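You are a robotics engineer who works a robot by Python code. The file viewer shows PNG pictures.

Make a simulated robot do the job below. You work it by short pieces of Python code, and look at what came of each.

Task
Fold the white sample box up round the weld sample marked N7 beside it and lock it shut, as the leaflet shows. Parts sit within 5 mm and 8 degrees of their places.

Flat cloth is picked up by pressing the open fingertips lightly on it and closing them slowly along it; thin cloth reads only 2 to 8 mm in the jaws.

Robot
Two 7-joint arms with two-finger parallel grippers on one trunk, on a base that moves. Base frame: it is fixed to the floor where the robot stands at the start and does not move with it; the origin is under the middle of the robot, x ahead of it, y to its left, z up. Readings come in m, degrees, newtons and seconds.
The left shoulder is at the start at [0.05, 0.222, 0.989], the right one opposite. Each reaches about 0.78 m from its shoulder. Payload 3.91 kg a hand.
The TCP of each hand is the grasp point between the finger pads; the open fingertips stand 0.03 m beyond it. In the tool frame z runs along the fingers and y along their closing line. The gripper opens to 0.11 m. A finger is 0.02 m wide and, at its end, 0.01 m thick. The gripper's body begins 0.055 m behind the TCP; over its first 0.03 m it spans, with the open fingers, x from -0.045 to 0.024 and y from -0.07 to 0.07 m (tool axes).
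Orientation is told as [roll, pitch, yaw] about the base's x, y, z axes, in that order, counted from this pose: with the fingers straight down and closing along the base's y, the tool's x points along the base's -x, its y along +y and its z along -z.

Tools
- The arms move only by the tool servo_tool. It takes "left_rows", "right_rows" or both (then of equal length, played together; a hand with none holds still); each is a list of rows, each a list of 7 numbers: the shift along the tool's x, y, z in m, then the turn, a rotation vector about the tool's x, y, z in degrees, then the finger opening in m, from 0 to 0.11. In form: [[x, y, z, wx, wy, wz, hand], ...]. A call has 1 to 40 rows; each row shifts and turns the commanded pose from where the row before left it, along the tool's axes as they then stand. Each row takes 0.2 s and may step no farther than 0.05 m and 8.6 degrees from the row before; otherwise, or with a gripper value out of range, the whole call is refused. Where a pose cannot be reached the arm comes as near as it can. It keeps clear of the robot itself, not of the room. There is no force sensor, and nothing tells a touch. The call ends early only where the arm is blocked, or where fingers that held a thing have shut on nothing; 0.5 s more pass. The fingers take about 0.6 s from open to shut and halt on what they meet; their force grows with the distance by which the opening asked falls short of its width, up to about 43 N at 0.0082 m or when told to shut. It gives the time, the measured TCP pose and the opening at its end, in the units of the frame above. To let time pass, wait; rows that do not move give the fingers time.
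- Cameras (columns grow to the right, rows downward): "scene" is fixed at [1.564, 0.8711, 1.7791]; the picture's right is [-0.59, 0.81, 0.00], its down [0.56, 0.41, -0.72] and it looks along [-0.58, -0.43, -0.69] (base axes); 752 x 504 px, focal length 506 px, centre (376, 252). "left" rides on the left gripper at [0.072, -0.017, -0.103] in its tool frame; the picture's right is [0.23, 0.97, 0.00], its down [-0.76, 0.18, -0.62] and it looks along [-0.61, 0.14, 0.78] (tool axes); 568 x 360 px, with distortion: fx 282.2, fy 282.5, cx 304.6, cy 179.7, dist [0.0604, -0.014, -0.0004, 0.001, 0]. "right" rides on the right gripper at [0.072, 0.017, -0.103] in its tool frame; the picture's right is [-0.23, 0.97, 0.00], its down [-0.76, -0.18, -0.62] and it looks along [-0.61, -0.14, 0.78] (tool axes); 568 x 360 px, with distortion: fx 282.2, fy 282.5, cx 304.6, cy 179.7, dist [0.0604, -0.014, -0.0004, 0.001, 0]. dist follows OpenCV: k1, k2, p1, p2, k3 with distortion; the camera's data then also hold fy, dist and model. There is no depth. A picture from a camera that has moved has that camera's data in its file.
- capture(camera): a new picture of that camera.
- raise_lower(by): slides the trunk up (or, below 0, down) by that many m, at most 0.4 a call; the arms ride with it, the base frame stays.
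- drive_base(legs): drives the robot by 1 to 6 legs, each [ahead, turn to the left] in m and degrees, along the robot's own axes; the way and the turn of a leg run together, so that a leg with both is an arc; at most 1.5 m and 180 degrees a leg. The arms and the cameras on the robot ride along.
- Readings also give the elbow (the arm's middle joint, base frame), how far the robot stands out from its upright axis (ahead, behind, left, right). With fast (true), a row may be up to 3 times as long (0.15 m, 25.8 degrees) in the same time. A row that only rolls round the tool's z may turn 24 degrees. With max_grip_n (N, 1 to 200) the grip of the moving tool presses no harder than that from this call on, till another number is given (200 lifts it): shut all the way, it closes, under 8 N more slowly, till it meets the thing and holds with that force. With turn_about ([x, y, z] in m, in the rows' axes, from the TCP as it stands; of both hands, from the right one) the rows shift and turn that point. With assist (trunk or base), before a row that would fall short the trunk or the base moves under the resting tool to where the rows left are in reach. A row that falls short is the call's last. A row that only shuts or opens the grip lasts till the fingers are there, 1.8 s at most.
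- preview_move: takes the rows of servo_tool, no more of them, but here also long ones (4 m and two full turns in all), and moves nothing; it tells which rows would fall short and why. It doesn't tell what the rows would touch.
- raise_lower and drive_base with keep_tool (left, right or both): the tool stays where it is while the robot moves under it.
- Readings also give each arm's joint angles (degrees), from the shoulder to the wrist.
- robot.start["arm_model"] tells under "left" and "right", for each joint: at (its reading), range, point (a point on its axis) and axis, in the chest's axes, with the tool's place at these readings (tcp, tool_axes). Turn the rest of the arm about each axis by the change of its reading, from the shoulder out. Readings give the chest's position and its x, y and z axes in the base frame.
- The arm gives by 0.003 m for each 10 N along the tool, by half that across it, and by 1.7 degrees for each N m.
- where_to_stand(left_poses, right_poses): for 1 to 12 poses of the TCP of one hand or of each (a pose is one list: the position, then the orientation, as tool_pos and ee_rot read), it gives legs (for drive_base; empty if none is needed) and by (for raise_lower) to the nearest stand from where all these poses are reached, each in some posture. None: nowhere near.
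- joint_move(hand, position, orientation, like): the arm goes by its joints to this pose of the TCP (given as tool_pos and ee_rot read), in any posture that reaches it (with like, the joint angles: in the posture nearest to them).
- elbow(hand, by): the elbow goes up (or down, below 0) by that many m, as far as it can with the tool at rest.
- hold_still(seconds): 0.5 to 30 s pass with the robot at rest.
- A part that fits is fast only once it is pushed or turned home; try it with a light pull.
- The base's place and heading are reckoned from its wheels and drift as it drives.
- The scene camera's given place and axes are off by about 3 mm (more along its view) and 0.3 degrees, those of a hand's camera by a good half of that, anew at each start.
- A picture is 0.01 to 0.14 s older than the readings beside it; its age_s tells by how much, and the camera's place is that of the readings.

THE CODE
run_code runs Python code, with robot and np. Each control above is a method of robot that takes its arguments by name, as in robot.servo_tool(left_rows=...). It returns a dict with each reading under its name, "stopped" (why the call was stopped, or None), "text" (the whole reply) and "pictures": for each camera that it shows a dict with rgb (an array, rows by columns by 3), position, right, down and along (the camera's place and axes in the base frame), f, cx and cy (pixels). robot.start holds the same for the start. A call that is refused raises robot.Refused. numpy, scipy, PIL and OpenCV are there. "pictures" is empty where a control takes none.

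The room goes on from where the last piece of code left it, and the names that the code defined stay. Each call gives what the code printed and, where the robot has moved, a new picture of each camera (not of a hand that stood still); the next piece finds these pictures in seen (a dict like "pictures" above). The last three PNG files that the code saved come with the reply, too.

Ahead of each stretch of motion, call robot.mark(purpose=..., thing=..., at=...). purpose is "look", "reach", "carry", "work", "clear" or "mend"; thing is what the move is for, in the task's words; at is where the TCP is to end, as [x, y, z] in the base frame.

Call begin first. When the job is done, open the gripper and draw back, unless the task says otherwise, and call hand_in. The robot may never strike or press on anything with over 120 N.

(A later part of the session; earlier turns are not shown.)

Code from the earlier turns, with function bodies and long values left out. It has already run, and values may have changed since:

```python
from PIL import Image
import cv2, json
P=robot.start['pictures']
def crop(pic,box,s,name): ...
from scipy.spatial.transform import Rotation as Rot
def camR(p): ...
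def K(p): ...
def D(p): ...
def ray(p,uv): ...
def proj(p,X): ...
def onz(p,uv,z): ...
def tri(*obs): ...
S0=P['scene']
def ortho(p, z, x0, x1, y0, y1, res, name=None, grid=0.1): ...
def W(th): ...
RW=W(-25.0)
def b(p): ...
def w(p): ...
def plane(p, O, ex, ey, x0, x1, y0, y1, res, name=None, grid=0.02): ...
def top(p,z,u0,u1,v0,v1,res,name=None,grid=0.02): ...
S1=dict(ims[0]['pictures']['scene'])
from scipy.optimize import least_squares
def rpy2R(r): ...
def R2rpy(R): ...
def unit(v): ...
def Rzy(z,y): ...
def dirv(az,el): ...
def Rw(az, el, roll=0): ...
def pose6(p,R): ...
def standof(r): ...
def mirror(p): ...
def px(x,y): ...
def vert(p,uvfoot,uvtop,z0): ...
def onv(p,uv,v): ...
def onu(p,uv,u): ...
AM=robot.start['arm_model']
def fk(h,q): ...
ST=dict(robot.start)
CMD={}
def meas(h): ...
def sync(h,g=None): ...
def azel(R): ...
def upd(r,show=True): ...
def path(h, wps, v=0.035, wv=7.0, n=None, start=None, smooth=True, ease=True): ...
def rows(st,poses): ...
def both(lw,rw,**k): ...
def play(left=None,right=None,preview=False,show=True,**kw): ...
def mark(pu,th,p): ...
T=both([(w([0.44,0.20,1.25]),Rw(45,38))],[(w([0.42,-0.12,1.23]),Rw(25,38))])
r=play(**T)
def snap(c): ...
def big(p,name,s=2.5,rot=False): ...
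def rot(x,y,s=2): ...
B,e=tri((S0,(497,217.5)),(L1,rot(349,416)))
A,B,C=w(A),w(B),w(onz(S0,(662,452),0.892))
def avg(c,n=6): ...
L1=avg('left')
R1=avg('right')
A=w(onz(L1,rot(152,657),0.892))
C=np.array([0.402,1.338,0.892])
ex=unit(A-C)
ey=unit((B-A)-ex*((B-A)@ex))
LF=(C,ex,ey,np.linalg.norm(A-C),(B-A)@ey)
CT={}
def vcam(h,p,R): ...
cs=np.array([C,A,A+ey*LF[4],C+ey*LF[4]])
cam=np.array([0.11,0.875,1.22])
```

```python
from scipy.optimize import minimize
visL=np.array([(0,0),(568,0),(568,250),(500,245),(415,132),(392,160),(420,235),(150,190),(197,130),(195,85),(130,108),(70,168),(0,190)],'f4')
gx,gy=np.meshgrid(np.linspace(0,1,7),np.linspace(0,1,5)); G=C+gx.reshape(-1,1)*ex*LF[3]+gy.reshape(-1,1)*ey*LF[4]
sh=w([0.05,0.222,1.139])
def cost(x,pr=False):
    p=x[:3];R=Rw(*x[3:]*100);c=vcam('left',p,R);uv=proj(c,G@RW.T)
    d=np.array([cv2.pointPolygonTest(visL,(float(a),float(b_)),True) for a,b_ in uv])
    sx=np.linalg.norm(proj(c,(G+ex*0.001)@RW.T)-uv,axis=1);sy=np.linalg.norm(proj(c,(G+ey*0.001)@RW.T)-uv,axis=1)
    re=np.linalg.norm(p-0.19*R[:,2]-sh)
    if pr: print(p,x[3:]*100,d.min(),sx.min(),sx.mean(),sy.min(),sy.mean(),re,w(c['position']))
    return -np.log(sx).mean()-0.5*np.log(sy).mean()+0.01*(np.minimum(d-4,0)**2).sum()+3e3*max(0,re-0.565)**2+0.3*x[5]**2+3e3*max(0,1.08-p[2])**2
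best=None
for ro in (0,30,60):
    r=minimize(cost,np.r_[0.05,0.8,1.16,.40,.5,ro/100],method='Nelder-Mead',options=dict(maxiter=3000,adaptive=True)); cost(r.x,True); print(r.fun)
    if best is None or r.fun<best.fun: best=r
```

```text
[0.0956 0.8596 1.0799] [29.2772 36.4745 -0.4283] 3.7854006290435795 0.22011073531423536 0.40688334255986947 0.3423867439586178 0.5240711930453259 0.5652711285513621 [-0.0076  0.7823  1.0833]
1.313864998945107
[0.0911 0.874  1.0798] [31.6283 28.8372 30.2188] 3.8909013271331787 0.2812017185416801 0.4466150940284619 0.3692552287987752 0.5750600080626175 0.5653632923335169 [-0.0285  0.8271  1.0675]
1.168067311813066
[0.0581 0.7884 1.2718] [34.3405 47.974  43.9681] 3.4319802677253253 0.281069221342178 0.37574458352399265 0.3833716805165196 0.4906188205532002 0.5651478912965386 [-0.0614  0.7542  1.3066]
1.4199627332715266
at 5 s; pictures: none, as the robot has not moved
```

```python
for ro,az,el in ((45,40,25),(90,55,20),(130,50,5),(180,35,0)):
    r=minimize(cost,np.r_[0.1,0.88,1.12,az/100,el/100,ro/100],method='Nelder-Mead',options=dict(maxiter=3000,adaptive=True)); cost(r.x,True); print(r.fun-0.3*r.x[5]**2)
pL=np.array([0.125,0.875,1.12]);RL=Rw(36,33,35)
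cost(np.r_[pL,.36,.33,.35],True); print(proj(vcam('left',pL,RL),cs@RW.T))
T=path('left',[((0.17,0.66,1.23),Rw(40,35,22)),(pL,RL)],v=0.045)
play(left=T,preview=True);
```

```text
[0.0897 0.873  1.1035] [33.4243 31.5666 33.3124] 3.602135434205083 0.2801561066643747 0.4425083156007973 0.3741294636508154 0.5733014894039691 0.5651245367896711 [-0.0302  0.8256  1.0983]
1.1510625008570652
[0.0966 0.8901 1.1319] [ 54.6381  14.8144 116.9627] 3.6923749446868896 0.34464635257670306 0.46041168809537275 0.44253271312693787 0.5373933369158859 0.5210479421528526 [-0.0187  0.8535  1.1766]
1.107460444702723
[0.1091 0.8615 1.0799] [ 57.7737   4.3485 110.0641] 3.7125370502471924 0.29445181772324647 0.4348663279263149 0.3930409735797029 0.53946184486124 0.48431254447622824 [-0.0094  0.8135  1.0975]
1.179628514447437
[0.1012 0.89   1.1634] [ 32.839    0.014  194.2318] 3.6776604652404785 0.27972838316109816 0.4490703264404696 0.40517509758070475 0.5744209965446505 0.565286661468204 [0.0142 0.8315 1.2386]
1.1312593084115836
[0.125 0.875 1.12 ] [36. 33. 35.] -18.56053352355957 0.28018965318725353 0.46206226571953196 0.39493206370901995 0.6213211647140544 0.5671101912189555 [0.0064 0.8242 1.1187]
[[425.1026  -5.3605]
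 [206.0869 -18.5605]
 [240.5336 203.2136]
 [400.4667 144.2092]]
14 rows: every row is in reach
at 5 s; pictures: scene
```

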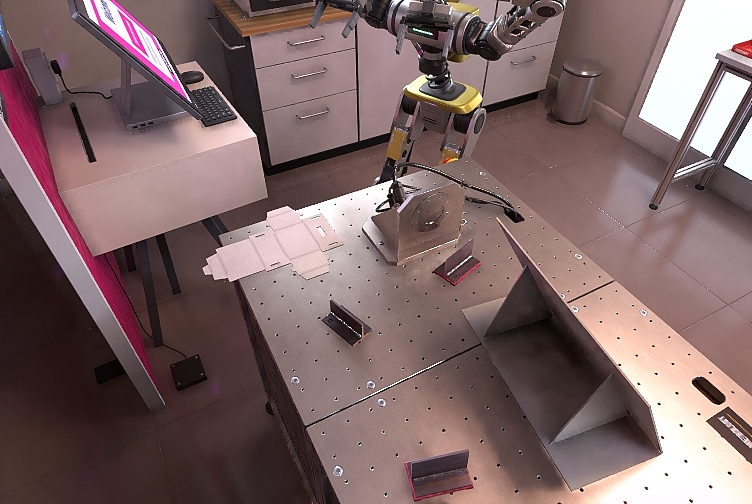

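```python
pL=np.array([0.115,0.875,1.12]);RL=Rw(37.5,35.5,34)
cost(np.r_[pL,.375,.355,.34],True); print(proj(vcam('left',pL,RL),cs@RW.T))
mark('look','leaflet',pL)
play(left=path('left',[((0.17,0.66,1.23),Rw(41,36,22)),(pL,RL)],v=0.045))
L2=avg('left',10)
plane(L2,LF[0],LF[1],LF[2],-0.02,LF[3]+0.02,-0.02,LF[4]+0.02,0.00033,'a.png',0);
```

```text
[0.115 0.875 1.12 ] [37.5 35.5 34. ] -7.9991235160782495 0.26905152834021817 0.44556211346671715 0.3819197786557002 0.586652538652722 0.5673910720748412 [-0.0016  0.82    1.1238]
[[414.7627  18.8237]
 [207.8471  -1.1914]
 [233.1369 211.9656]
 [391.5397 158.6287]]
t 8.0 stopped: None chest z 1.1402
left W [0.1159 0.8755 1.1193] [37.3 35.5 33.8] g 0.1099 err mm [ 0.9  0.5 -0.7] deg [-0.1 -0.1 -0.1] q [ 124.   77. -117.   37.  119.  -53.  -71.] elb [-0.1   0.51  1.18]
right W [0.4311 0.0692 1.2305] [24.9 38.2 -0.2] g 0.11 err mm [-0.3  0.4  0.5] deg [-0.2  0.1  0. ] q [135.  41. -92. 122. -98.  87. -99.] elb [ 0.37 -0.27  1.31]
at 8 s; pictures: scene, left, a.png
```

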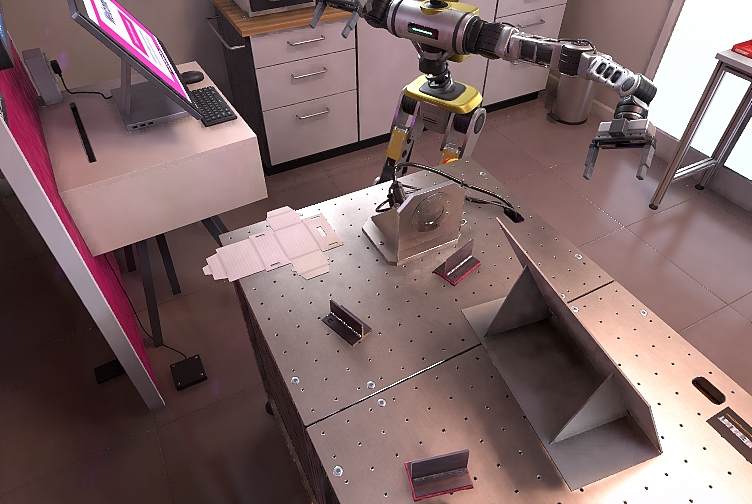

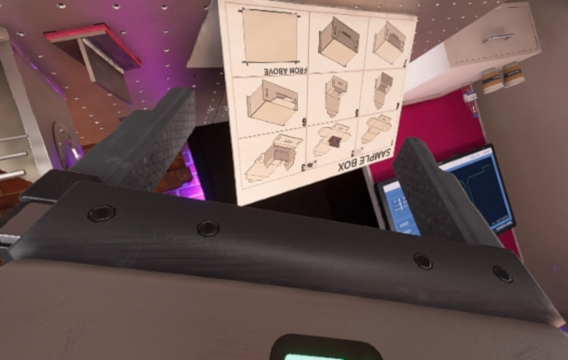

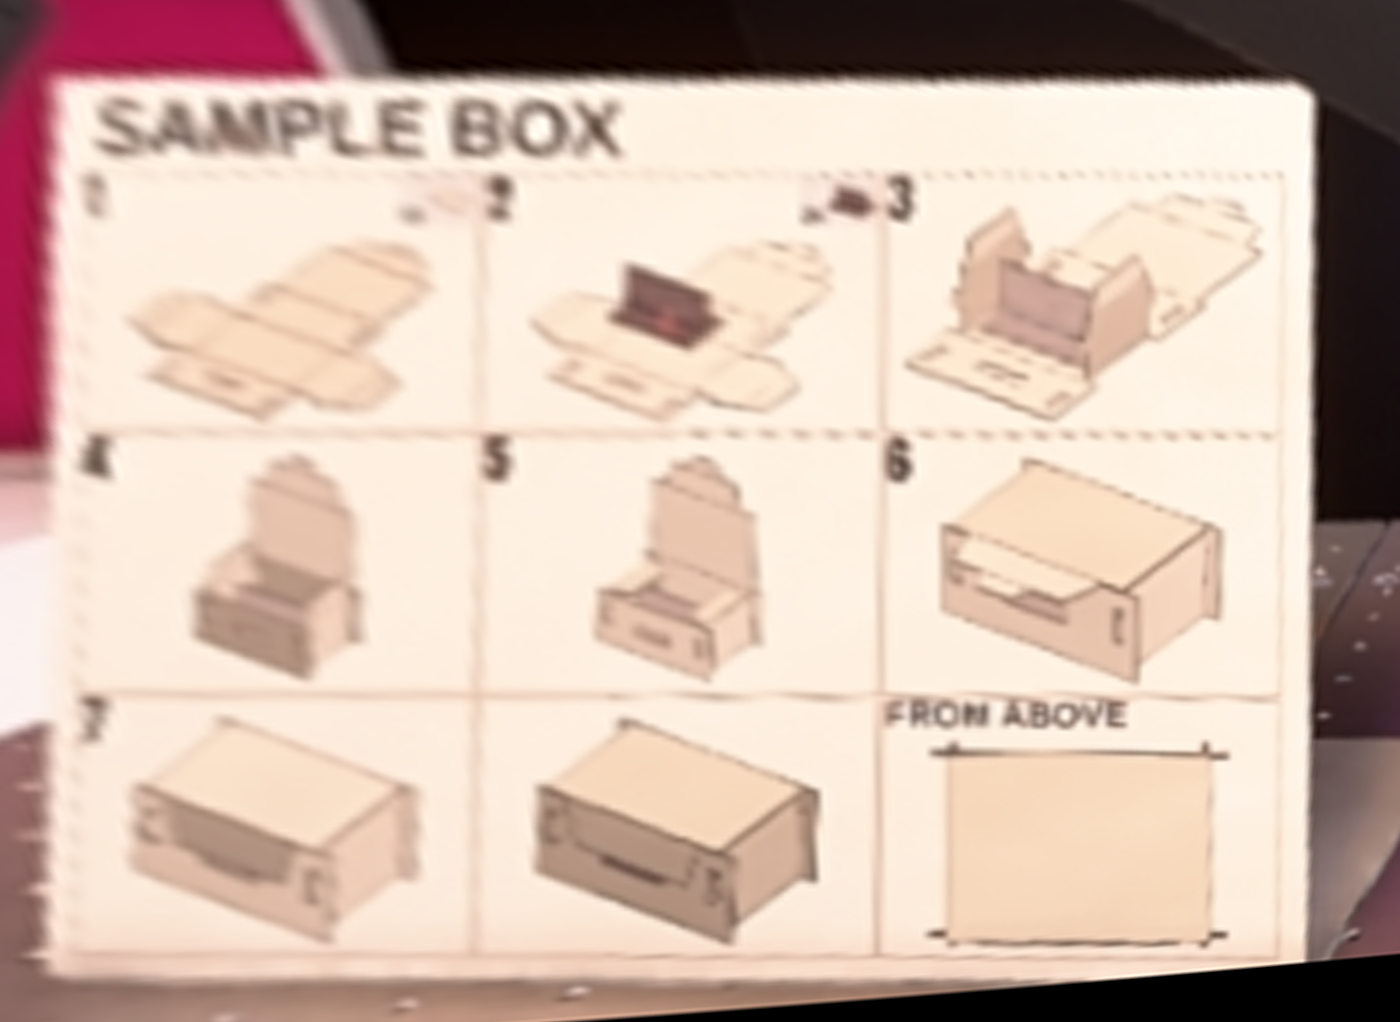

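```python
im=plane(L2,LF[0],LF[1],LF[2],-0.02,LF[3]+0.02,-0.02,LF[4]+0.02,0.00033,None,0)
f=im.astype('f4'); f=f+1.2*(f-cv2.GaussianBlur(f,(0,0),6)); f=np.clip((f-90)*1.5,0,255).astype('u1')
Image.fromarray(f[170:700,480:1290]).resize((1458,954),Image.LANCZOS).save('a.png')
Image.fromarray(f[690:960,70:1290]).resize((1586,351),Image.LANCZOS).save('b.png')
Image.fromarray(L2['rgb'][10:115,35:155][::-1,::-1]).resize((840,735),Image.LANCZOS).save('c.png')
```

```text
at 8 s; pictures: a.png, b.png, c.png
```

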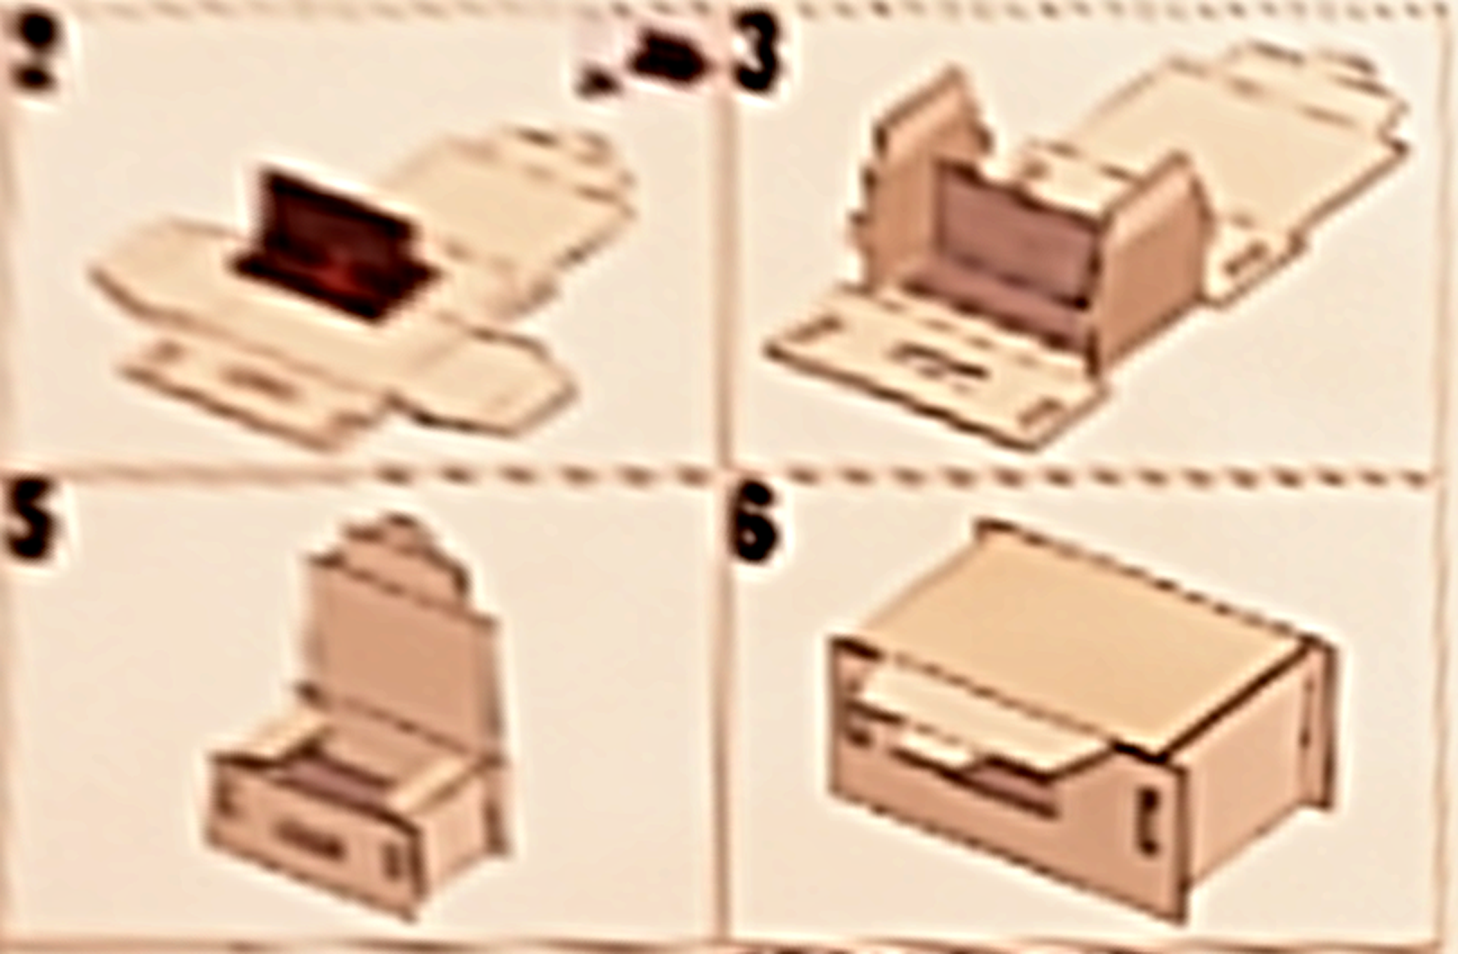

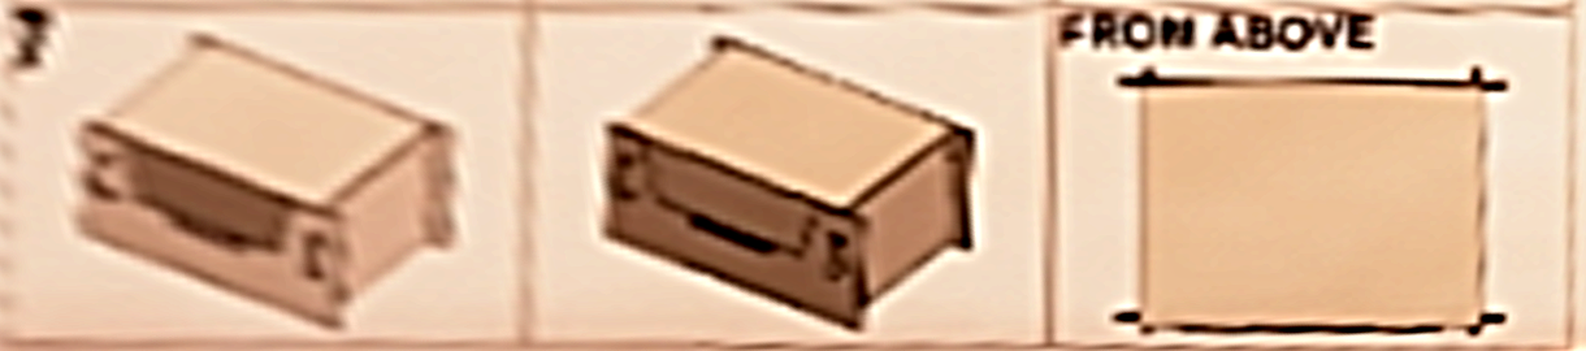

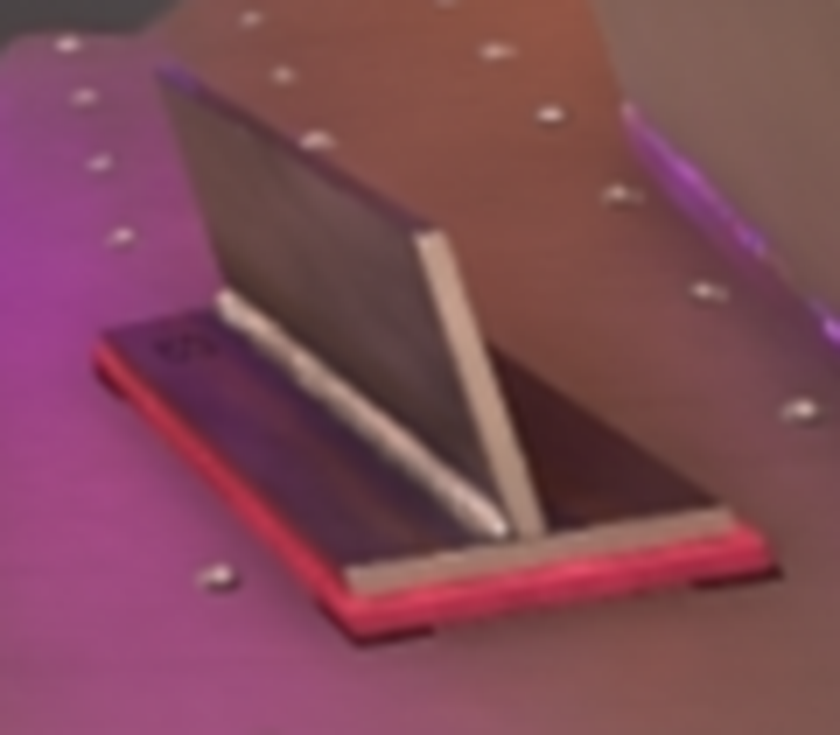

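```python
import time
t0=time.time(); found={}
for v in (0.6,0.75,0.9,1.05):
    for u in (0.5,0.55,0.6,0.65,0.7,0.75):
        r=robot.where_to_stand(left_poses=[pose6((u,v,1.22),Rw(0,5))]); s=standof(r)
        if s: found[(tuple(s[3]),s[4])]=1
        if time.time()-t0>50: break
for u in (0.2,0.35,0.5):
    for v in (0.8,0.86,0.92,0.98,1.04):
        r=robot.where_to_stand(left_poses=[pose6((u,v,1.22),Rw(90,5))]); s=standof(r)
        if s: found[(tuple(s[3]),s[4])]=1
        if time.time()-t0>90: break
for k in sorted(found): print(np.array(k[0]),k[1])
print(time.time()-t0)
```

```text
[-0.19   0.408] 10.0
[-0.186  0.575] -35.0
[-0.186  0.575] -5.0
[-0.181  0.743] -65.0
[-0.181  0.743] -35.0
[-0.181  0.743] -5.0
[-0.173  1.078] -65.0
[0. 0.] 25
[0.036 0.1  ] 10.0
[0.036 0.1  ] 25.0
[0.068 0.032] 25.0
[0.136 0.063] 25.0
[0.236 0.027] 25.0
[0.304 0.059] 10.0
[0.304 0.059] 25.0
[0.471 0.055] 10.0
24.572219371795654
at 8 s; pictures: scene
```

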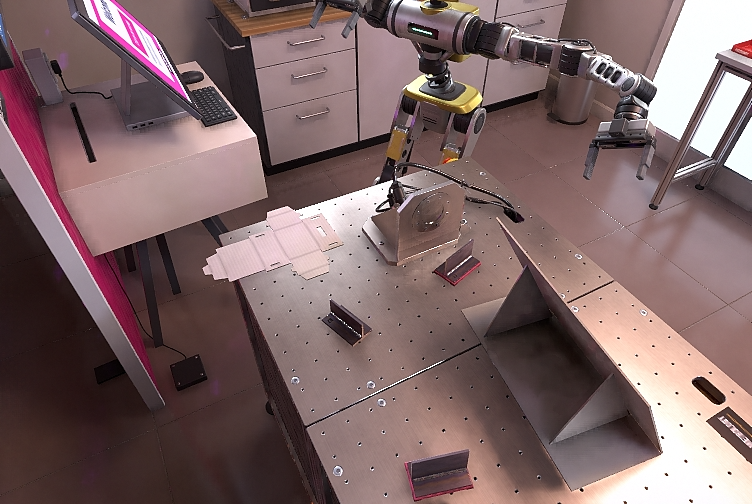

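```python
def triW(*obs):
    X,e=tri(*obs); return np.round(w(X),4),np.array(e).tolist()
rr=lambda x,y:(460-x/10,60-y/10); ss=lambda x,y:(180+x/6,170+y/6)
print('table corner',triW((R1,rr(1155,350)),(S1,ss(233,392))))
print('lid near',triW((R1,rr(1012,292)),(S1,ss(216,477))))
print('lid far',triW((R1,rr(595,292)),(S1,ss(300,668))))
print('flap near',triW((R1,rr(988,230)),(S1,ss(156,535))))
print('tongue near',triW((R1,rr(935,200)),(S1,ss(136,590))))
print('back near',triW((R1,rr(852,512)),(S1,ss(412,398))))
S2=avg('scene'); crop(S2,(370,70,510,200),8,'a.png')
```

```text
table corner (array([0.934 , 0.3873, 0.8844]), [[-1.4, 2.1], [1.7, 1.0]])
lid near (array([0.9562, 0.4384, 0.8865]), [[-1.2, 1.7], [1.6, 0.9]])
lid far (array([0.9579, 0.5645, 0.8886]), [[-1.2, 1.4], [1.6, 0.7]])
flap near (array([0.9875, 0.4618, 0.8865]), [[-1.3, 1.8], [1.9, 1.0]])
tongue near (array([1.0037, 0.4879, 0.8859]), [[-1.1, 1.5], [1.6, 0.8]])
back near (array([0.8672, 0.4309, 0.8876]), [[-1.5, 1.9], [1.5, 0.7]])
at 8 s; pictures: a.png
```

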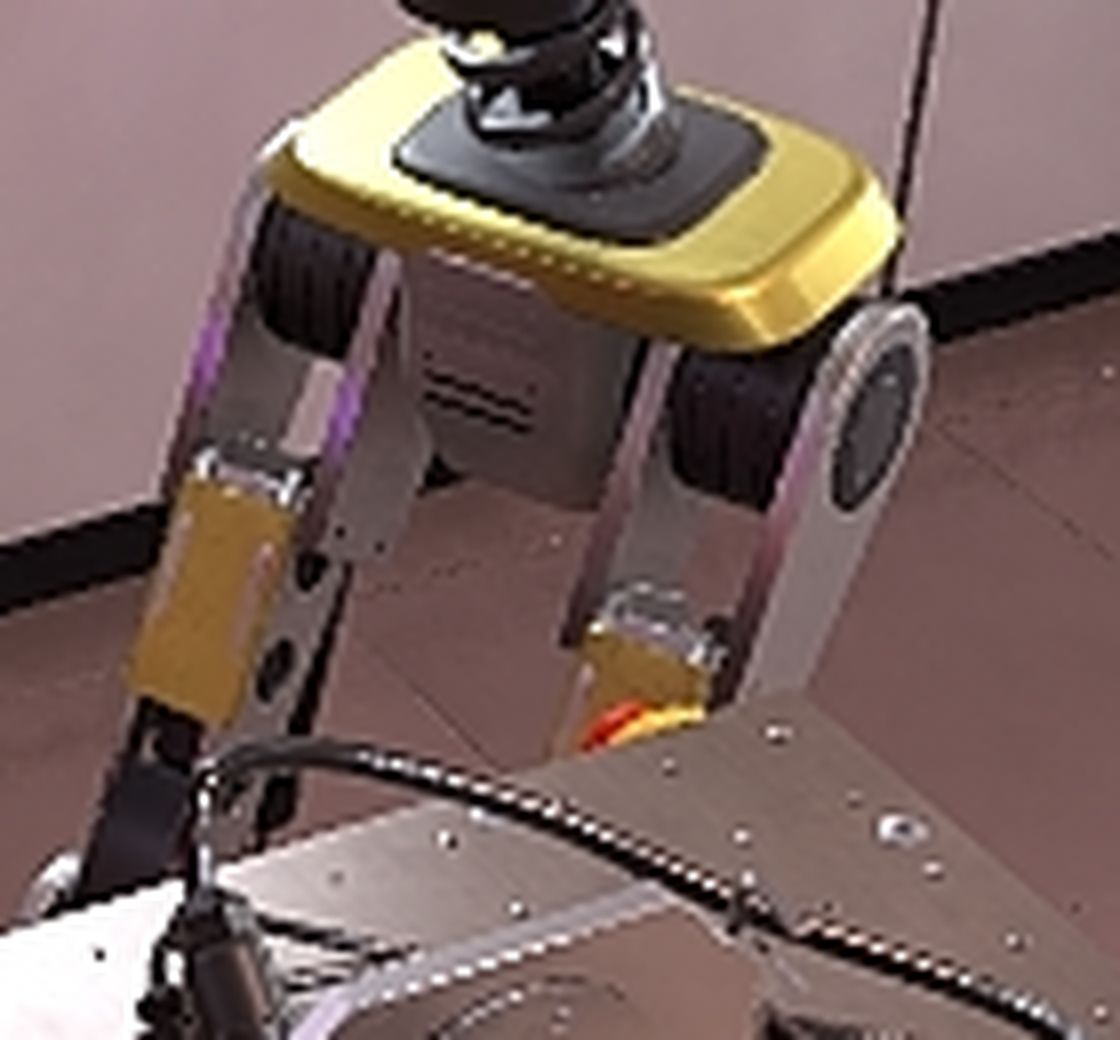

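```python
pL=w([0.385,0.175,1.13]); RL=Rw(90,78,0)
print(pL)
T=path('left',[((0.17,0.62,1.22),Rw(58,52,18)),((0.24,0.43,1.2),Rw(78,68,6)),(pL,RL)],v=0.045)
play(left=T,preview=True)
# clearance between hands at the end
def handpts(h,p,R,g=0.11):
    pts=[]
    for s in (-1,1):
        for z in np.linspace(-0.055,0.03,6):
            for x in (-0.01,0.01):
                for y in (g/2,g/2+(0.01 if z>0.005 else 0.018)): pts.append((x,s*y,z))
    for z in np.linspace(-0.055,-0.115,3):
        for x in (-0.045,-0.01,0.024):
            for y in np.linspace(-0.07,0.07,7): pts.append((x,y,z))
    c=CT[h][0]
    for d in np.array(np.meshgrid([-1,1],[-1,1],[-1,1])).reshape(3,-1).T: pts.append(c+np.array([0.008,0,-0.01])+d*0.022)
    for z in (-0.14,-0.17,-0.2,-0.23):
        for a in np.linspace(0,6.28,9): pts.append((0.042*np.cos(a),0.042*np.sin(a),z))
    return np.array(pts)@R.T+p
from scipy.spatial.distance import cdist
print(min(cdist(handpts('left',*x),handpts('right',*CMD['right'])).min() for x in T))
```

```text
[0.275  0.3213 1.13  ]
16 rows: every row is in reach
0.08950063816561878
at 8 s; pictures: scene
```

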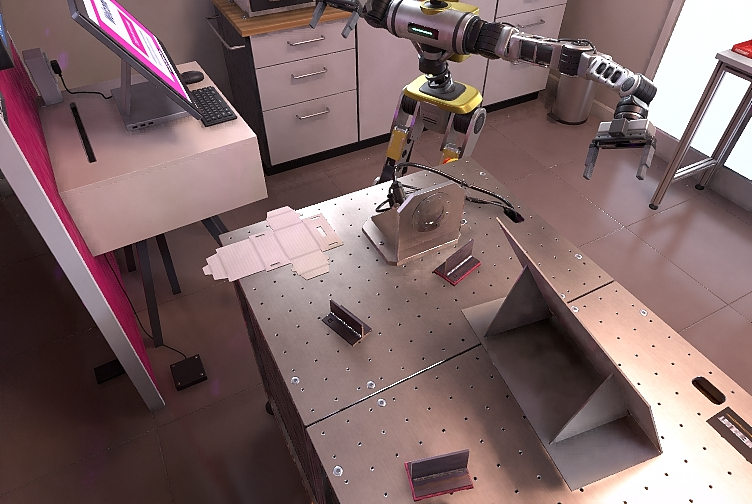

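```python
print('monitor low corner',triW((R1,rot(866,620)),(S1,(200.5,118.5))))
print('desk back corner',triW((R1,rot(768,544)),(S1,(60,193))))
def chestW(st): return np.array([st[0],st[1],st[3]]),W(st[2])
def ik(h,p,R,st,q0,ez=None,wq=0.0005):
    c,Rc=chestW(st); pc=Rc.T@(np.array(p)-c); Rt=Rc.T@R; rg=np.array(AM[h]['range'])
    def f(q):
        a,Ra,pts=fk(h,q)
        e=np.r_[(a-pc)*10,Rot.from_matrix(Rt.T@Ra).as_rotvec(),wq*np.radians(q-q0)]
        return e if ez is None else np.r_[e,0.1*(pts[3][2]+c[2]-ez)]
    r=least_squares(f,np.clip(q0,rg[:,0]+1,rg[:,1]-1),bounds=(rg[:,0],rg[:,1]),x_scale=50,max_nfev=60)
    pts=fk(h,r.x)[2]@Rc.T+c
    return r.x,np.linalg.norm(r.fun[:6]),pts
qR=np.array(ST['right_joint angles']); 
for hd in (25,45):
  st=(0.475,0.06,hd,1.14)
  for p,R in [((0.767,0.35,0.88),Rw(90,5,180)),((0.767,0.43,0.94),Rw(90,5,180)),((0.80,0.24,1.02),Rw(90,15,180))]:
    for ez in (1.05,1.15):
        q,e,pts=ik('right',p,R,st,np.array([90,30,-70,90,-120,50,90.]),ez); print(hd,p,np.round(q),round(e,3),'elbow',np.round(pts[3],2))
```

```text
monitor low corner (array([ 0.8435, -0.0601,  0.9786]), [[-1.1, 3.7], [1.2, 1.7]])
desk back corner (array([ 1.2873, -0.0176,  0.88  ]), [[-0.5, 1.6], [1.3, 1.4]])
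25 (0.767, 0.35, 0.88) [  27.   18.  -68.  101. -164.   11.   16.] 0.0 elbow [ 0.77 -0.13  0.89]
25 (0.767, 0.35, 0.88) [  27.   18.  -68.  101. -164.   11.   16.] 0.001 elbow [ 0.77 -0.13  0.89]
25 (0.767, 0.43, 0.94) [  38.    4.  -68.   93. -164.   19.   21.] 0.001 elbow [ 0.79 -0.04  0.91]
25 (0.767, 0.43, 0.94) [  38.    4.  -68.   93. -164.   19.   21.] 0.001 elbow [ 0.79 -0.04  0.91]
25 (0.8, 0.24, 1.02) [  65.   47.  -81.  134. -153.   28.   46.] 0.0 elbow [ 0.88 -0.22  1.05]
25 (0.8, 0.24, 1.02) [  76.   47.  -92.  134. -164.   25.   62.] 0.0 elbow [ 0.89 -0.22  1.09]
45 (0.767, 0.35, 0.88) [   2.   25.  -40.  116. -164.   15.    5.] 0.0 elbow [ 0.77 -0.13  0.87]
45 (0.767, 0.35, 0.88) [   2.   25.  -40.  116. -164.   15.    5.] 0.001 elbow [ 0.77 -0.13  0.87]
45 (0.767, 0.43, 0.94) [  16.   13.  -42.  110. -164.   28.    5.] 0.001 elbow [ 0.77 -0.03  0.86]
45 (0.767, 0.43, 0.94) [  16.   13.  -42.  110. -164.   28.    6.] 0.001 elbow [ 0.77 -0.03  0.86]
45 (0.8, 0.24, 1.02) [  43.   76.  -63.  144. -164.   17.   56.] 0.155 elbow [ 0.92 -0.21  1.08]
45 (0.8, 0.24, 1.02) [  43.   76.  -63.  144. -164.   17.   56.] 0.155 elbow [ 0.92 -0.21  1.08]
at 8 s; pictures: none, as the robot has not moved
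```

```python
mark('reach','weld sample N7',(0.75,0.381,1.13))
play(left=T,show=False)
r=robot.drive_base(legs=[[0.243,-35.6],[0.243,35.6]]); upd(r,False); sync('left');sync('right'); upd(r); print(r['text'])
L3=avg('left'); big(L3,'a.png',2.5,True)
```

```text
t 19.6 stopped: stopped in leg 2: the robot was blocked (the scanner: something stands in the base's way); the commanded pose is now the measured one chest z 1.1391
left W [0.7513 0.3707 1.129 ] [87.7 78.2 -0.5] g 0.1099 err mm [0. 0. 0.] deg [0. 0. 0.] q [ 136.   38. -111.  109.  117.  -96.  128.] elb [0.52 0.51 1.31]
right W [0.9009 0.1147 1.2304] [23.3 38.  -0.1] g 0.11 err mm [0. 0. 0.] deg [0. 0. 0.] q [135.  41. -92. 122. -98.  87. -99.] elb [ 0.82 -0.23  1.31]
time_s: 19.6
left_tool_pos: [0.8376, 0.0184, 1.129]
left_ee_rot: [-0.1, -11.8, 63.2]
left_gripper_width: 0.1099
left_joint angles: [136.4, 38.1, -111.2, 109.2, 117.1, -95.5, 128.2]
left_elbow: [0.6843, 0.2398, 1.3135]
right_tool_pos: [0.865, -0.2768, 1.2304]
right_ee_rot: [-0.1, -52.0, -1.6]
right_gripper_width: 0.11
right_joint angles: [135.1, 40.6, -91.8, 121.5, -97.7, 87.4, -99.0]
right_elbow: [0.6514, -0.5546, 1.3101]
trunk travel left (down, up): [-0.381, 0.102]
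robot x, y, heading: [0.4493, -0.1475, -1.5]
stands out: [0.452, 0.293, 0.458, 0.459]
chest position: [0.4484, -0.1449, 1.1391]
chest axes: [[0.9995, -0.0311, 0.0], [0.0311, 0.9995, 0.0], [0.0, 0.0, 1.0]]
stopped in leg 2: the robot was blocked (the scanner: something stands in the base's way); the commanded pose is now the measured one
at 20 s; pictures: scene, right, left, a.png
```

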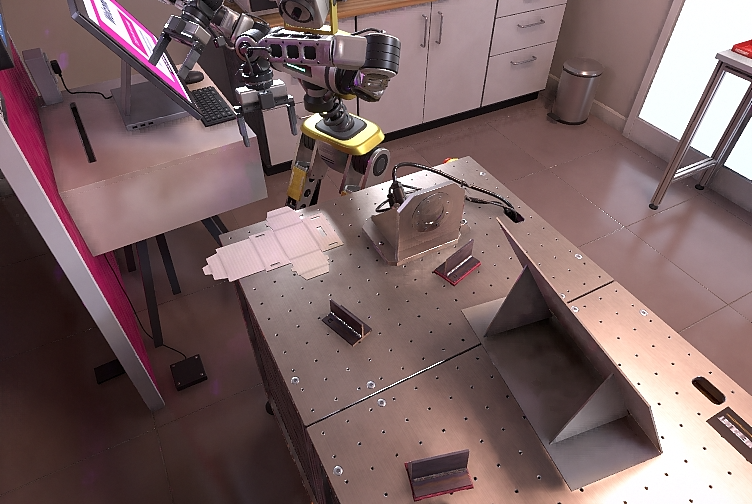

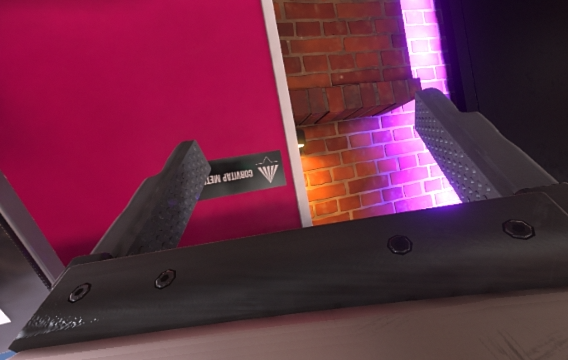

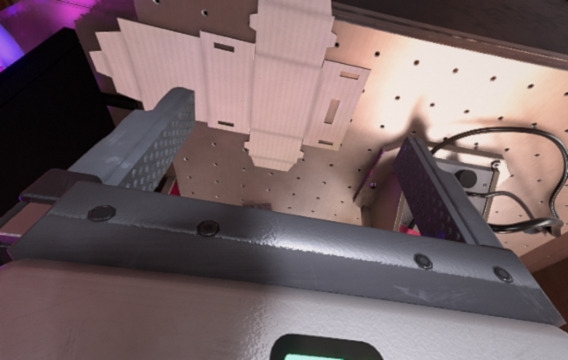

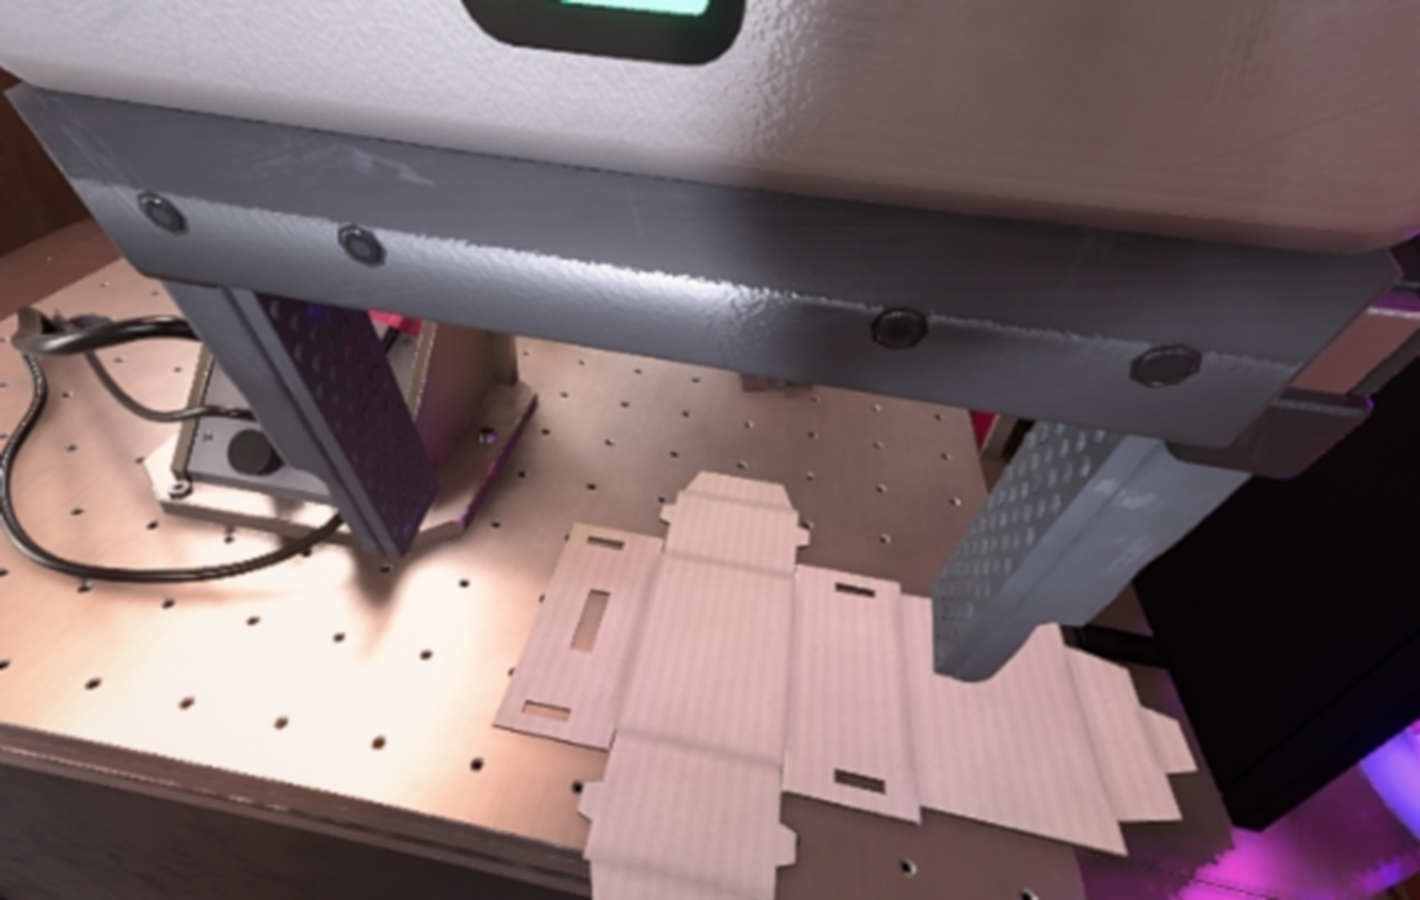

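```python
top(L3,0.892,0.64,1.04,0.34,0.66,0.0003,'a.png');
def blobs(p,sig=1.2,thr=0.12):
    g=np.log(p['rgb'].astype('f4').mean(2)+15)
    d=cv2.medianBlur((g*40).astype('u1'),13).astype('f4')/40-g
    ds=cv2.GaussianBlur(np.maximum(d,0),(0,0),sig)
    mx=(ds==cv2.dilate(ds,np.ones((7,7))))&(ds>thr)
    out=[]
    for y,x in zip(*np.nonzero(mx)):
        r=6
        if r<=y<g.shape[0]-r and r<=x<g.shape[1]-r:
            pa=d[y-r:y+r+1,x-r:x+r+1]; wt=np.maximum(pa-0.3*pa.max(),0)+np.maximum(-pa-0.12,0)*2
            if max(wt[0].max(),wt[-1].max(),wt[:,0].max(),wt[:,-1].max())>0: continue
            yy,xx=np.mgrid[-r:r+1,-r:r+1]; out.append((x+0.5+(wt*xx).sum()/wt.sum(),y+0.5+(wt*yy).sum()/wt.sum()))
    return np.array(out)
def fitgrid(p,x0,z=None,maxd=1.6,tol=0.012):
    bl=blobs(p); rays=[ray(p,u) for u in bl]; o=w(rays[0][0]); d=np.array([w(r[1]) for r in rays])
    def pts(x):
        X=o+d*((x[3]-o[2])/d[:,2:3]); return ((X-[x[0],x[1],0])@W(x[2]))[:,:2],np.linalg.norm(X-o,axis=1)
    x=np.array(x0,float)
    for t in (tol,0.008,0.004,0.0025):
        q,dist=pts(x); n=np.round(q/0.05); ok=(np.linalg.norm(q-n*0.05,axis=1)<t)&(n[:,0]<=0)&(n[:,0]>=-15)&(n[:,1]>=0)&(n[:,1]<12)&(d[:,2]<0)&(dist<maxd)
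        r=least_squares(lambda x:(pts(x)[0][ok]-n[ok]*0.05).ravel(),x,loss='soft_l1',f_scale=0.0007); x=r.x
    print('grid',x,'n',ok.sum(),'rms mm',np.round(r.fun.std()*1e3,2)); return x,bl[ok],n[ok]*0.05
gS=fitgrid(S1,[0.914,0.416,-0.7,0.89])
gL=fitgrid(L3,[0.914,0.416,-0.7,0.89],maxd=0.6,tol=0.02)
```

```text
grid [ 0.9151  0.4134 -0.746   0.8884] n 62 rms mm 0.7
grid [ 0.9142  0.4252 -0.4033  0.8776] n 24 rms mm 0.58
at 20 s; pictures: a.png
```

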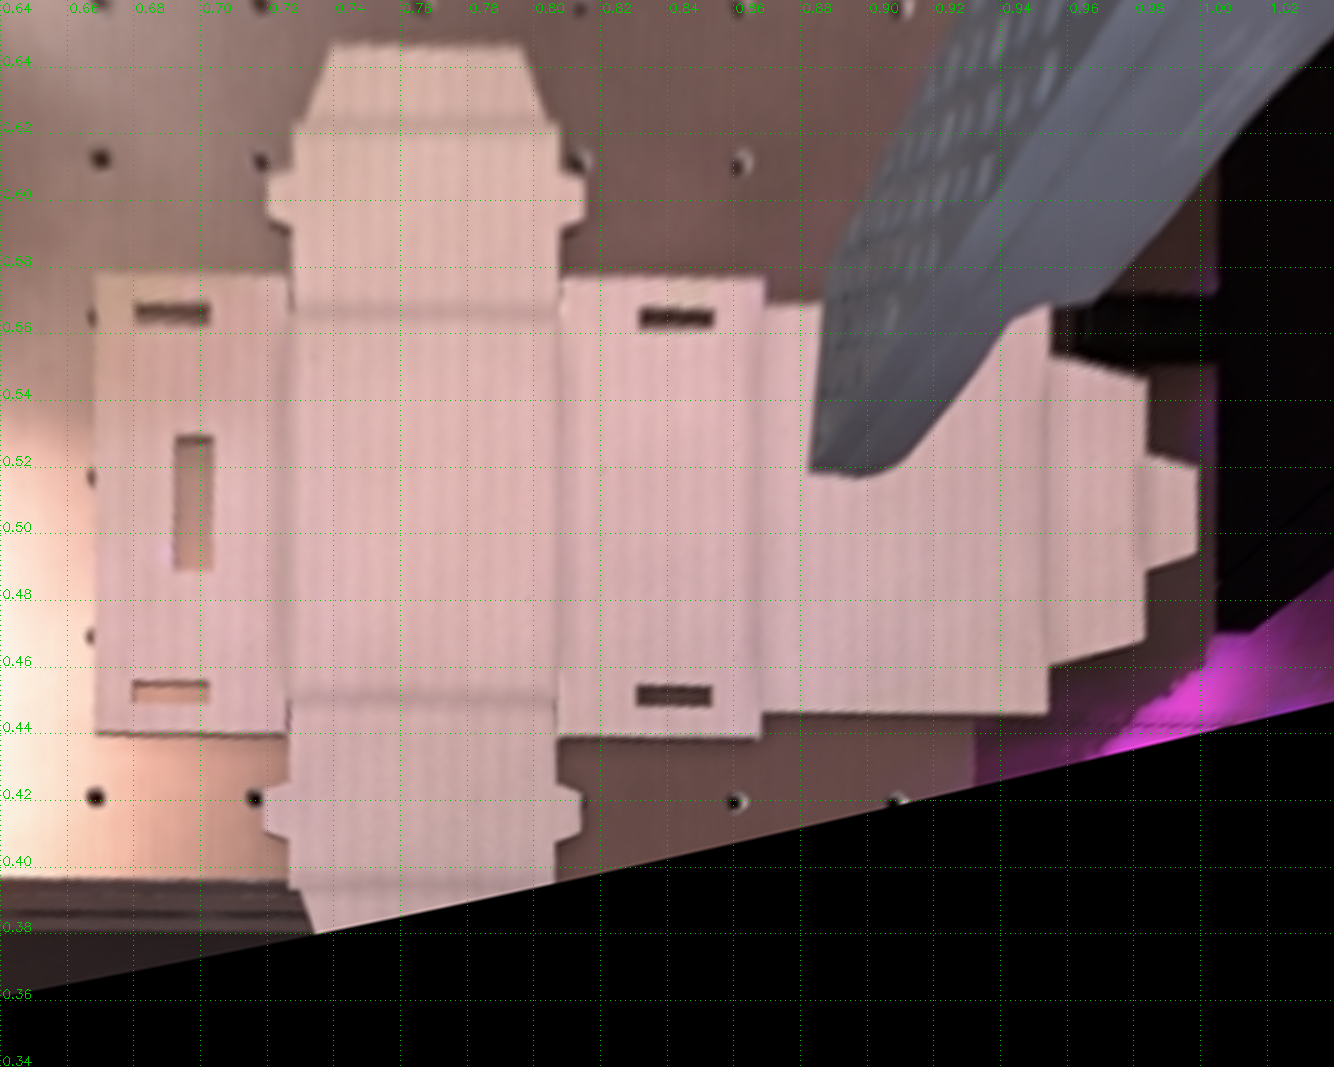

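```python
def adj(p,x):
    q=dict(p); Rm=Rot.from_rotvec(b(np.radians(x[3:6]))).as_matrix()
    q['position']=np.array(p['position'])+b(x[:3])
    for k in ('right','down','along'): q[k]=Rm@p[k]
    return q
TG=[0.915,0.419,-0.5,0.885]
def gridW(n,TG=None):
    TG=TG if TG is not None else globals()['TG']
    return np.c_[n,np.zeros(len(n))]@W(TG[2]).T+[TG[0],TG[1],TG[3]]
def pnp(p,g):
    X=gridW(g[2])@RW.T
    r=least_squares(lambda x:(proj(adj(p,x),X)-g[1]).ravel(),np.zeros(6),x_scale=[1e-3]*3+[.1]*3,loss='soft_l1',f_scale=0.4)
    sd=np.sqrt(np.diag(np.linalg.inv(r.jac.T@r.jac)))*r.fun.std()
    print('pnp',r.x,'rms px',round(r.fun.std(),2),'sd',sd); return adj(p,r.x)
S1c=pnp(S1,gS); L3c=pnp(L3,gL)
g0=fitgrid(P['left'],[0.914,0.416,-0.7,0.887],maxd=0.7); pnp(P['left'],g0)
im=cv2.resize(L3['rgb'],None,fx=2.5,fy=2.5,interpolation=cv2.INTER_CUBIC)
nn=np.array([(i,j) for i in range(-15,1) for j in range(12)])*0.05
for u in proj(L3c,gridW(nn)@RW.T): cv2.circle(im,tuple(int(round(x)) for x in u*2.5-0.5),2,(0,255,0),-1)
for u in gL[1]: cv2.circle(im,tuple(int(round(x)) for x in u*2.5-0.5),12,(255,0,0),1)
Image.fromarray(im).save('a.png')
print(L3['position'],ST['left_tool_pos'],rpy2R(ST['left_ee_rot']).T@(L3['position']-np.array(ST['left_tool_pos'])),camR(L3)@rpy2R(ST['left_ee_rot']))
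```

```text
pnp [-0.006   0.0008  0.0042  0.4259 -0.1299  0.2609] rms px 0.2 sd [0.0008 0.0009 0.001  0.0582 0.0427 0.0251]
pnp [-0.0007 -0.0067  0.0063  0.1448 -0.0771 -0.1773] rms px 0.39 sd [0.0009 0.0009 0.0012 0.1537 0.1276 0.0702]
grid [ 0.9113  0.4182 -0.7084  0.8794] n 25 rms mm 0.43
pnp [ 0.0047 -0.0019  0.0055  0.0215  0.0465  0.2253] rms px 0.25 sd [0.001  0.0004 0.0008 0.0832 0.141  0.0352]
[ 0.8108 -0.0711  1.2165] [0.8376, 0.0184, 1.129] [ 0.0721 -0.0166 -0.1044] [[ 0.2279  0.9737  0.0011]
 [-0.7623  0.1791 -0.622 ]
 [-0.6058  0.1409  0.7831]]
at 20 s; pictures: a.png
```

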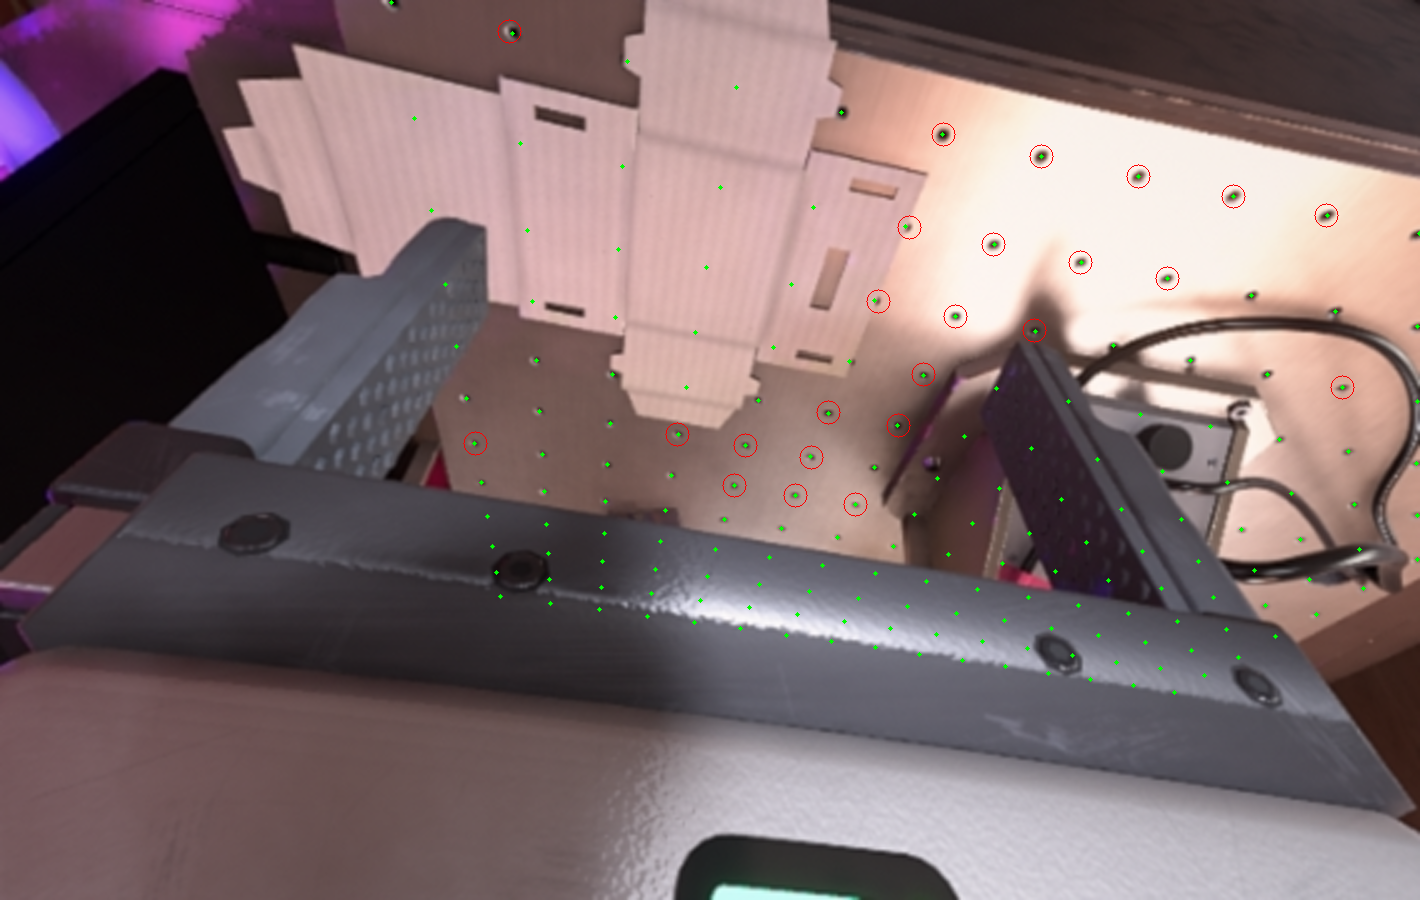

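```python
RW=W(-25.35); OFF=W(-25)@np.array([0.9152,0.4248,0.88])-RW@np.array([0.915,0.425,0.88]); ZT=0.88
def b(p): return RW@np.array(p,float)+OFF
def w(p): return RW.T@(np.array(p,float)-OFF)
def toW(p):
    q=dict(p); q['position']=w(p['position'])
    M=RW.T@camR(p).T; U,_,Vt=np.linalg.svd(M); M=U@Vt
    q['right'],q['down'],q['along']=M.T; return q
def adj(p,x):
    q=dict(p); Rm=Rot.from_rotvec(np.radians(x[3:6])).as_matrix(); q['position']=p['position']+x[:3]
    for k in ('right','down','along'): q[k]=Rm@p[k]
    return q
HOLES=np.array([(0.915-0.05*i,0.425+0.05*j,ZT) for i in range(16) for j in range(12)])
def holes(p,maxd=0.55,rad=0.011,skip=None):
    out=[];res=0.0004;g=np.arange(-rad,rad+1e-9,res);X,Y=np.meshgrid(g,g);G=p['rgb'].astype('f4').mean(2);H,Wd=G.shape
    for h in HOLES:
        if np.linalg.norm(h-p['position'])>maxd or (skip and skip(h)): continue
        c=h.copy();ok=True
        for it in range(3):
            uv=proj(p,c+np.c_[X.ravel(),Y.ravel(),0*X.ravel()])-0.5
            if uv.min()<0 or uv[:,0].max()>Wd-1 or uv[:,1].max()>H-1: ok=False;break
            I=np.log(cv2.remap(G,uv[:,0].reshape(X.shape).astype('f4'),uv[:,1].reshape(X.shape).astype('f4'),cv2.INTER_LINEAR)+20)
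            rr_=np.hypot(X,Y);ring=(rr_>0.0065)&(rr_<0.009);d=np.median(I[ring])-I
            wt=(np.clip((d-0.08)/0.3,0,1)+np.clip((-d-0.06)/0.15,0,1))*(rr_<(rad if it==0 else 0.0065))
            if wt.sum()<20: ok=False;break
            c=c+[(wt*X).sum()/wt.sum(),(wt*Y).sum()/wt.sum(),0]
        if ok and np.abs(d[ring]).max()<0.10 and d.max()>0.25 and np.linalg.norm(c-h)<0.009: out.append((h,proj(p,c)[0]))
    return np.array([o[0] for o in out]),np.array([o[1] for o in out])
def pnp(p,prior=(0.003,0.3),pr=True,**k):
    q=p
    for it in range(2):
        X,uv=holes(q,**k)
        if len(X)<2: print('too few holes'); return p
        pw=np.r_[[1/prior[0]]*3,[1/prior[1]]*3]*0.3
        r=least_squares(lambda x:np.r_[(proj(adj(p,x),X)-uv).ravel(),x*pw],np.zeros(6),x_scale=[1e-3]*3+[.1]*3,loss='soft_l1',f_scale=0.5); q=adj(p,r.x)
    if pr: print('pnp n',len(X),'mm',np.round(r.x[:3]*1e3,1),'deg',np.round(r.x[3:],2),'rms',round(r.fun[:-6].std(),2))
    q['dx']=r.x; q['holes']=(X,uv); return q
def plane(p,O,ex,ey,x0,x1,y0,y1,res,name=None,grid=0.02):
    xs=np.arange(x0,x1,res); ys=np.arange(y1,y0,-res); X,Y=np.meshgrid(xs,ys)
    Pw=np.array(O,float)+X.reshape(-1,1)*np.array(ex,float)+Y.reshape(-1,1)*np.array(ey,float)
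    uv=proj(p,Pw)-0.5
    im=cv2.remap(p['rgb'],uv[:,0].reshape(X.shape).astype('f4'),uv[:,1].reshape(X.shape).astype('f4'),cv2.INTER_CUBIC)
    if grid:
        for gx in np.arange(np.ceil(x0/grid)*grid,x1,grid):
            c=int(round((gx-x0)/res)); im[::5,c:c+1]=(0,200,0); cv2.putText(im,f'{gx:.2f}',(c+2,12),0,0.42,(0,200,0),1)
        for gy in np.arange(np.ceil(y0/grid)*grid,y1,grid):
            r=int(round((y1-gy)/res)); im[r:r+1,::5]=(0,200,0); cv2.putText(im,f'{gy:.2f}',(2,r-2),0,0.42,(0,200,0),1)
    if name: Image.fromarray(im).save(name)
    return im
SC=toW(S1); Xs=np.c_[gS[2],np.zeros(len(gS[2]))]+[0.915,0.425,ZT]
r=least_squares(lambda x:(proj(adj(SC,x),Xs)-gS[1]).ravel(),np.zeros(6),x_scale=[1e-3]*3+[.1]*3,loss='soft_l1',f_scale=0.4); SC=adj(SC,r.x); print(r.x)
def snap(c,n=3):
    ps=[robot.capture(camera=c)['pictures'][c] for i in range(n)]; rgb=np.mean([p['rgb'] for p in ps],0).round().astype('u1')
    q=dict(SC) if c=='scene' else toW(ps[-1]); q['rgb']=rgb
    if c!='scene': q['tool']=meas(c); q['cmd']=list(CMD[c]); q['g']=ST[c+'_gripper_width']
    return q
sync('left');sync('right')
L3r=snap('left',6); L3=pnp(L3r)
top(L3,ZT+0.0018,0.64,1.04,0.34,0.68,0.0003,'a.png');
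top(SC,ZT+0.004,0.68,0.88,0.71,0.91,0.0002,'b.png');
```

```text
[-0.0085  0.0068 -0.0008  0.4287 -0.1213  0.4092]
pnp n 18 mm [ 1.4 -1.   0.2] deg [0.17 0.12 0.11] rms 0.33
at 20 s; pictures: a.png, b.png
```

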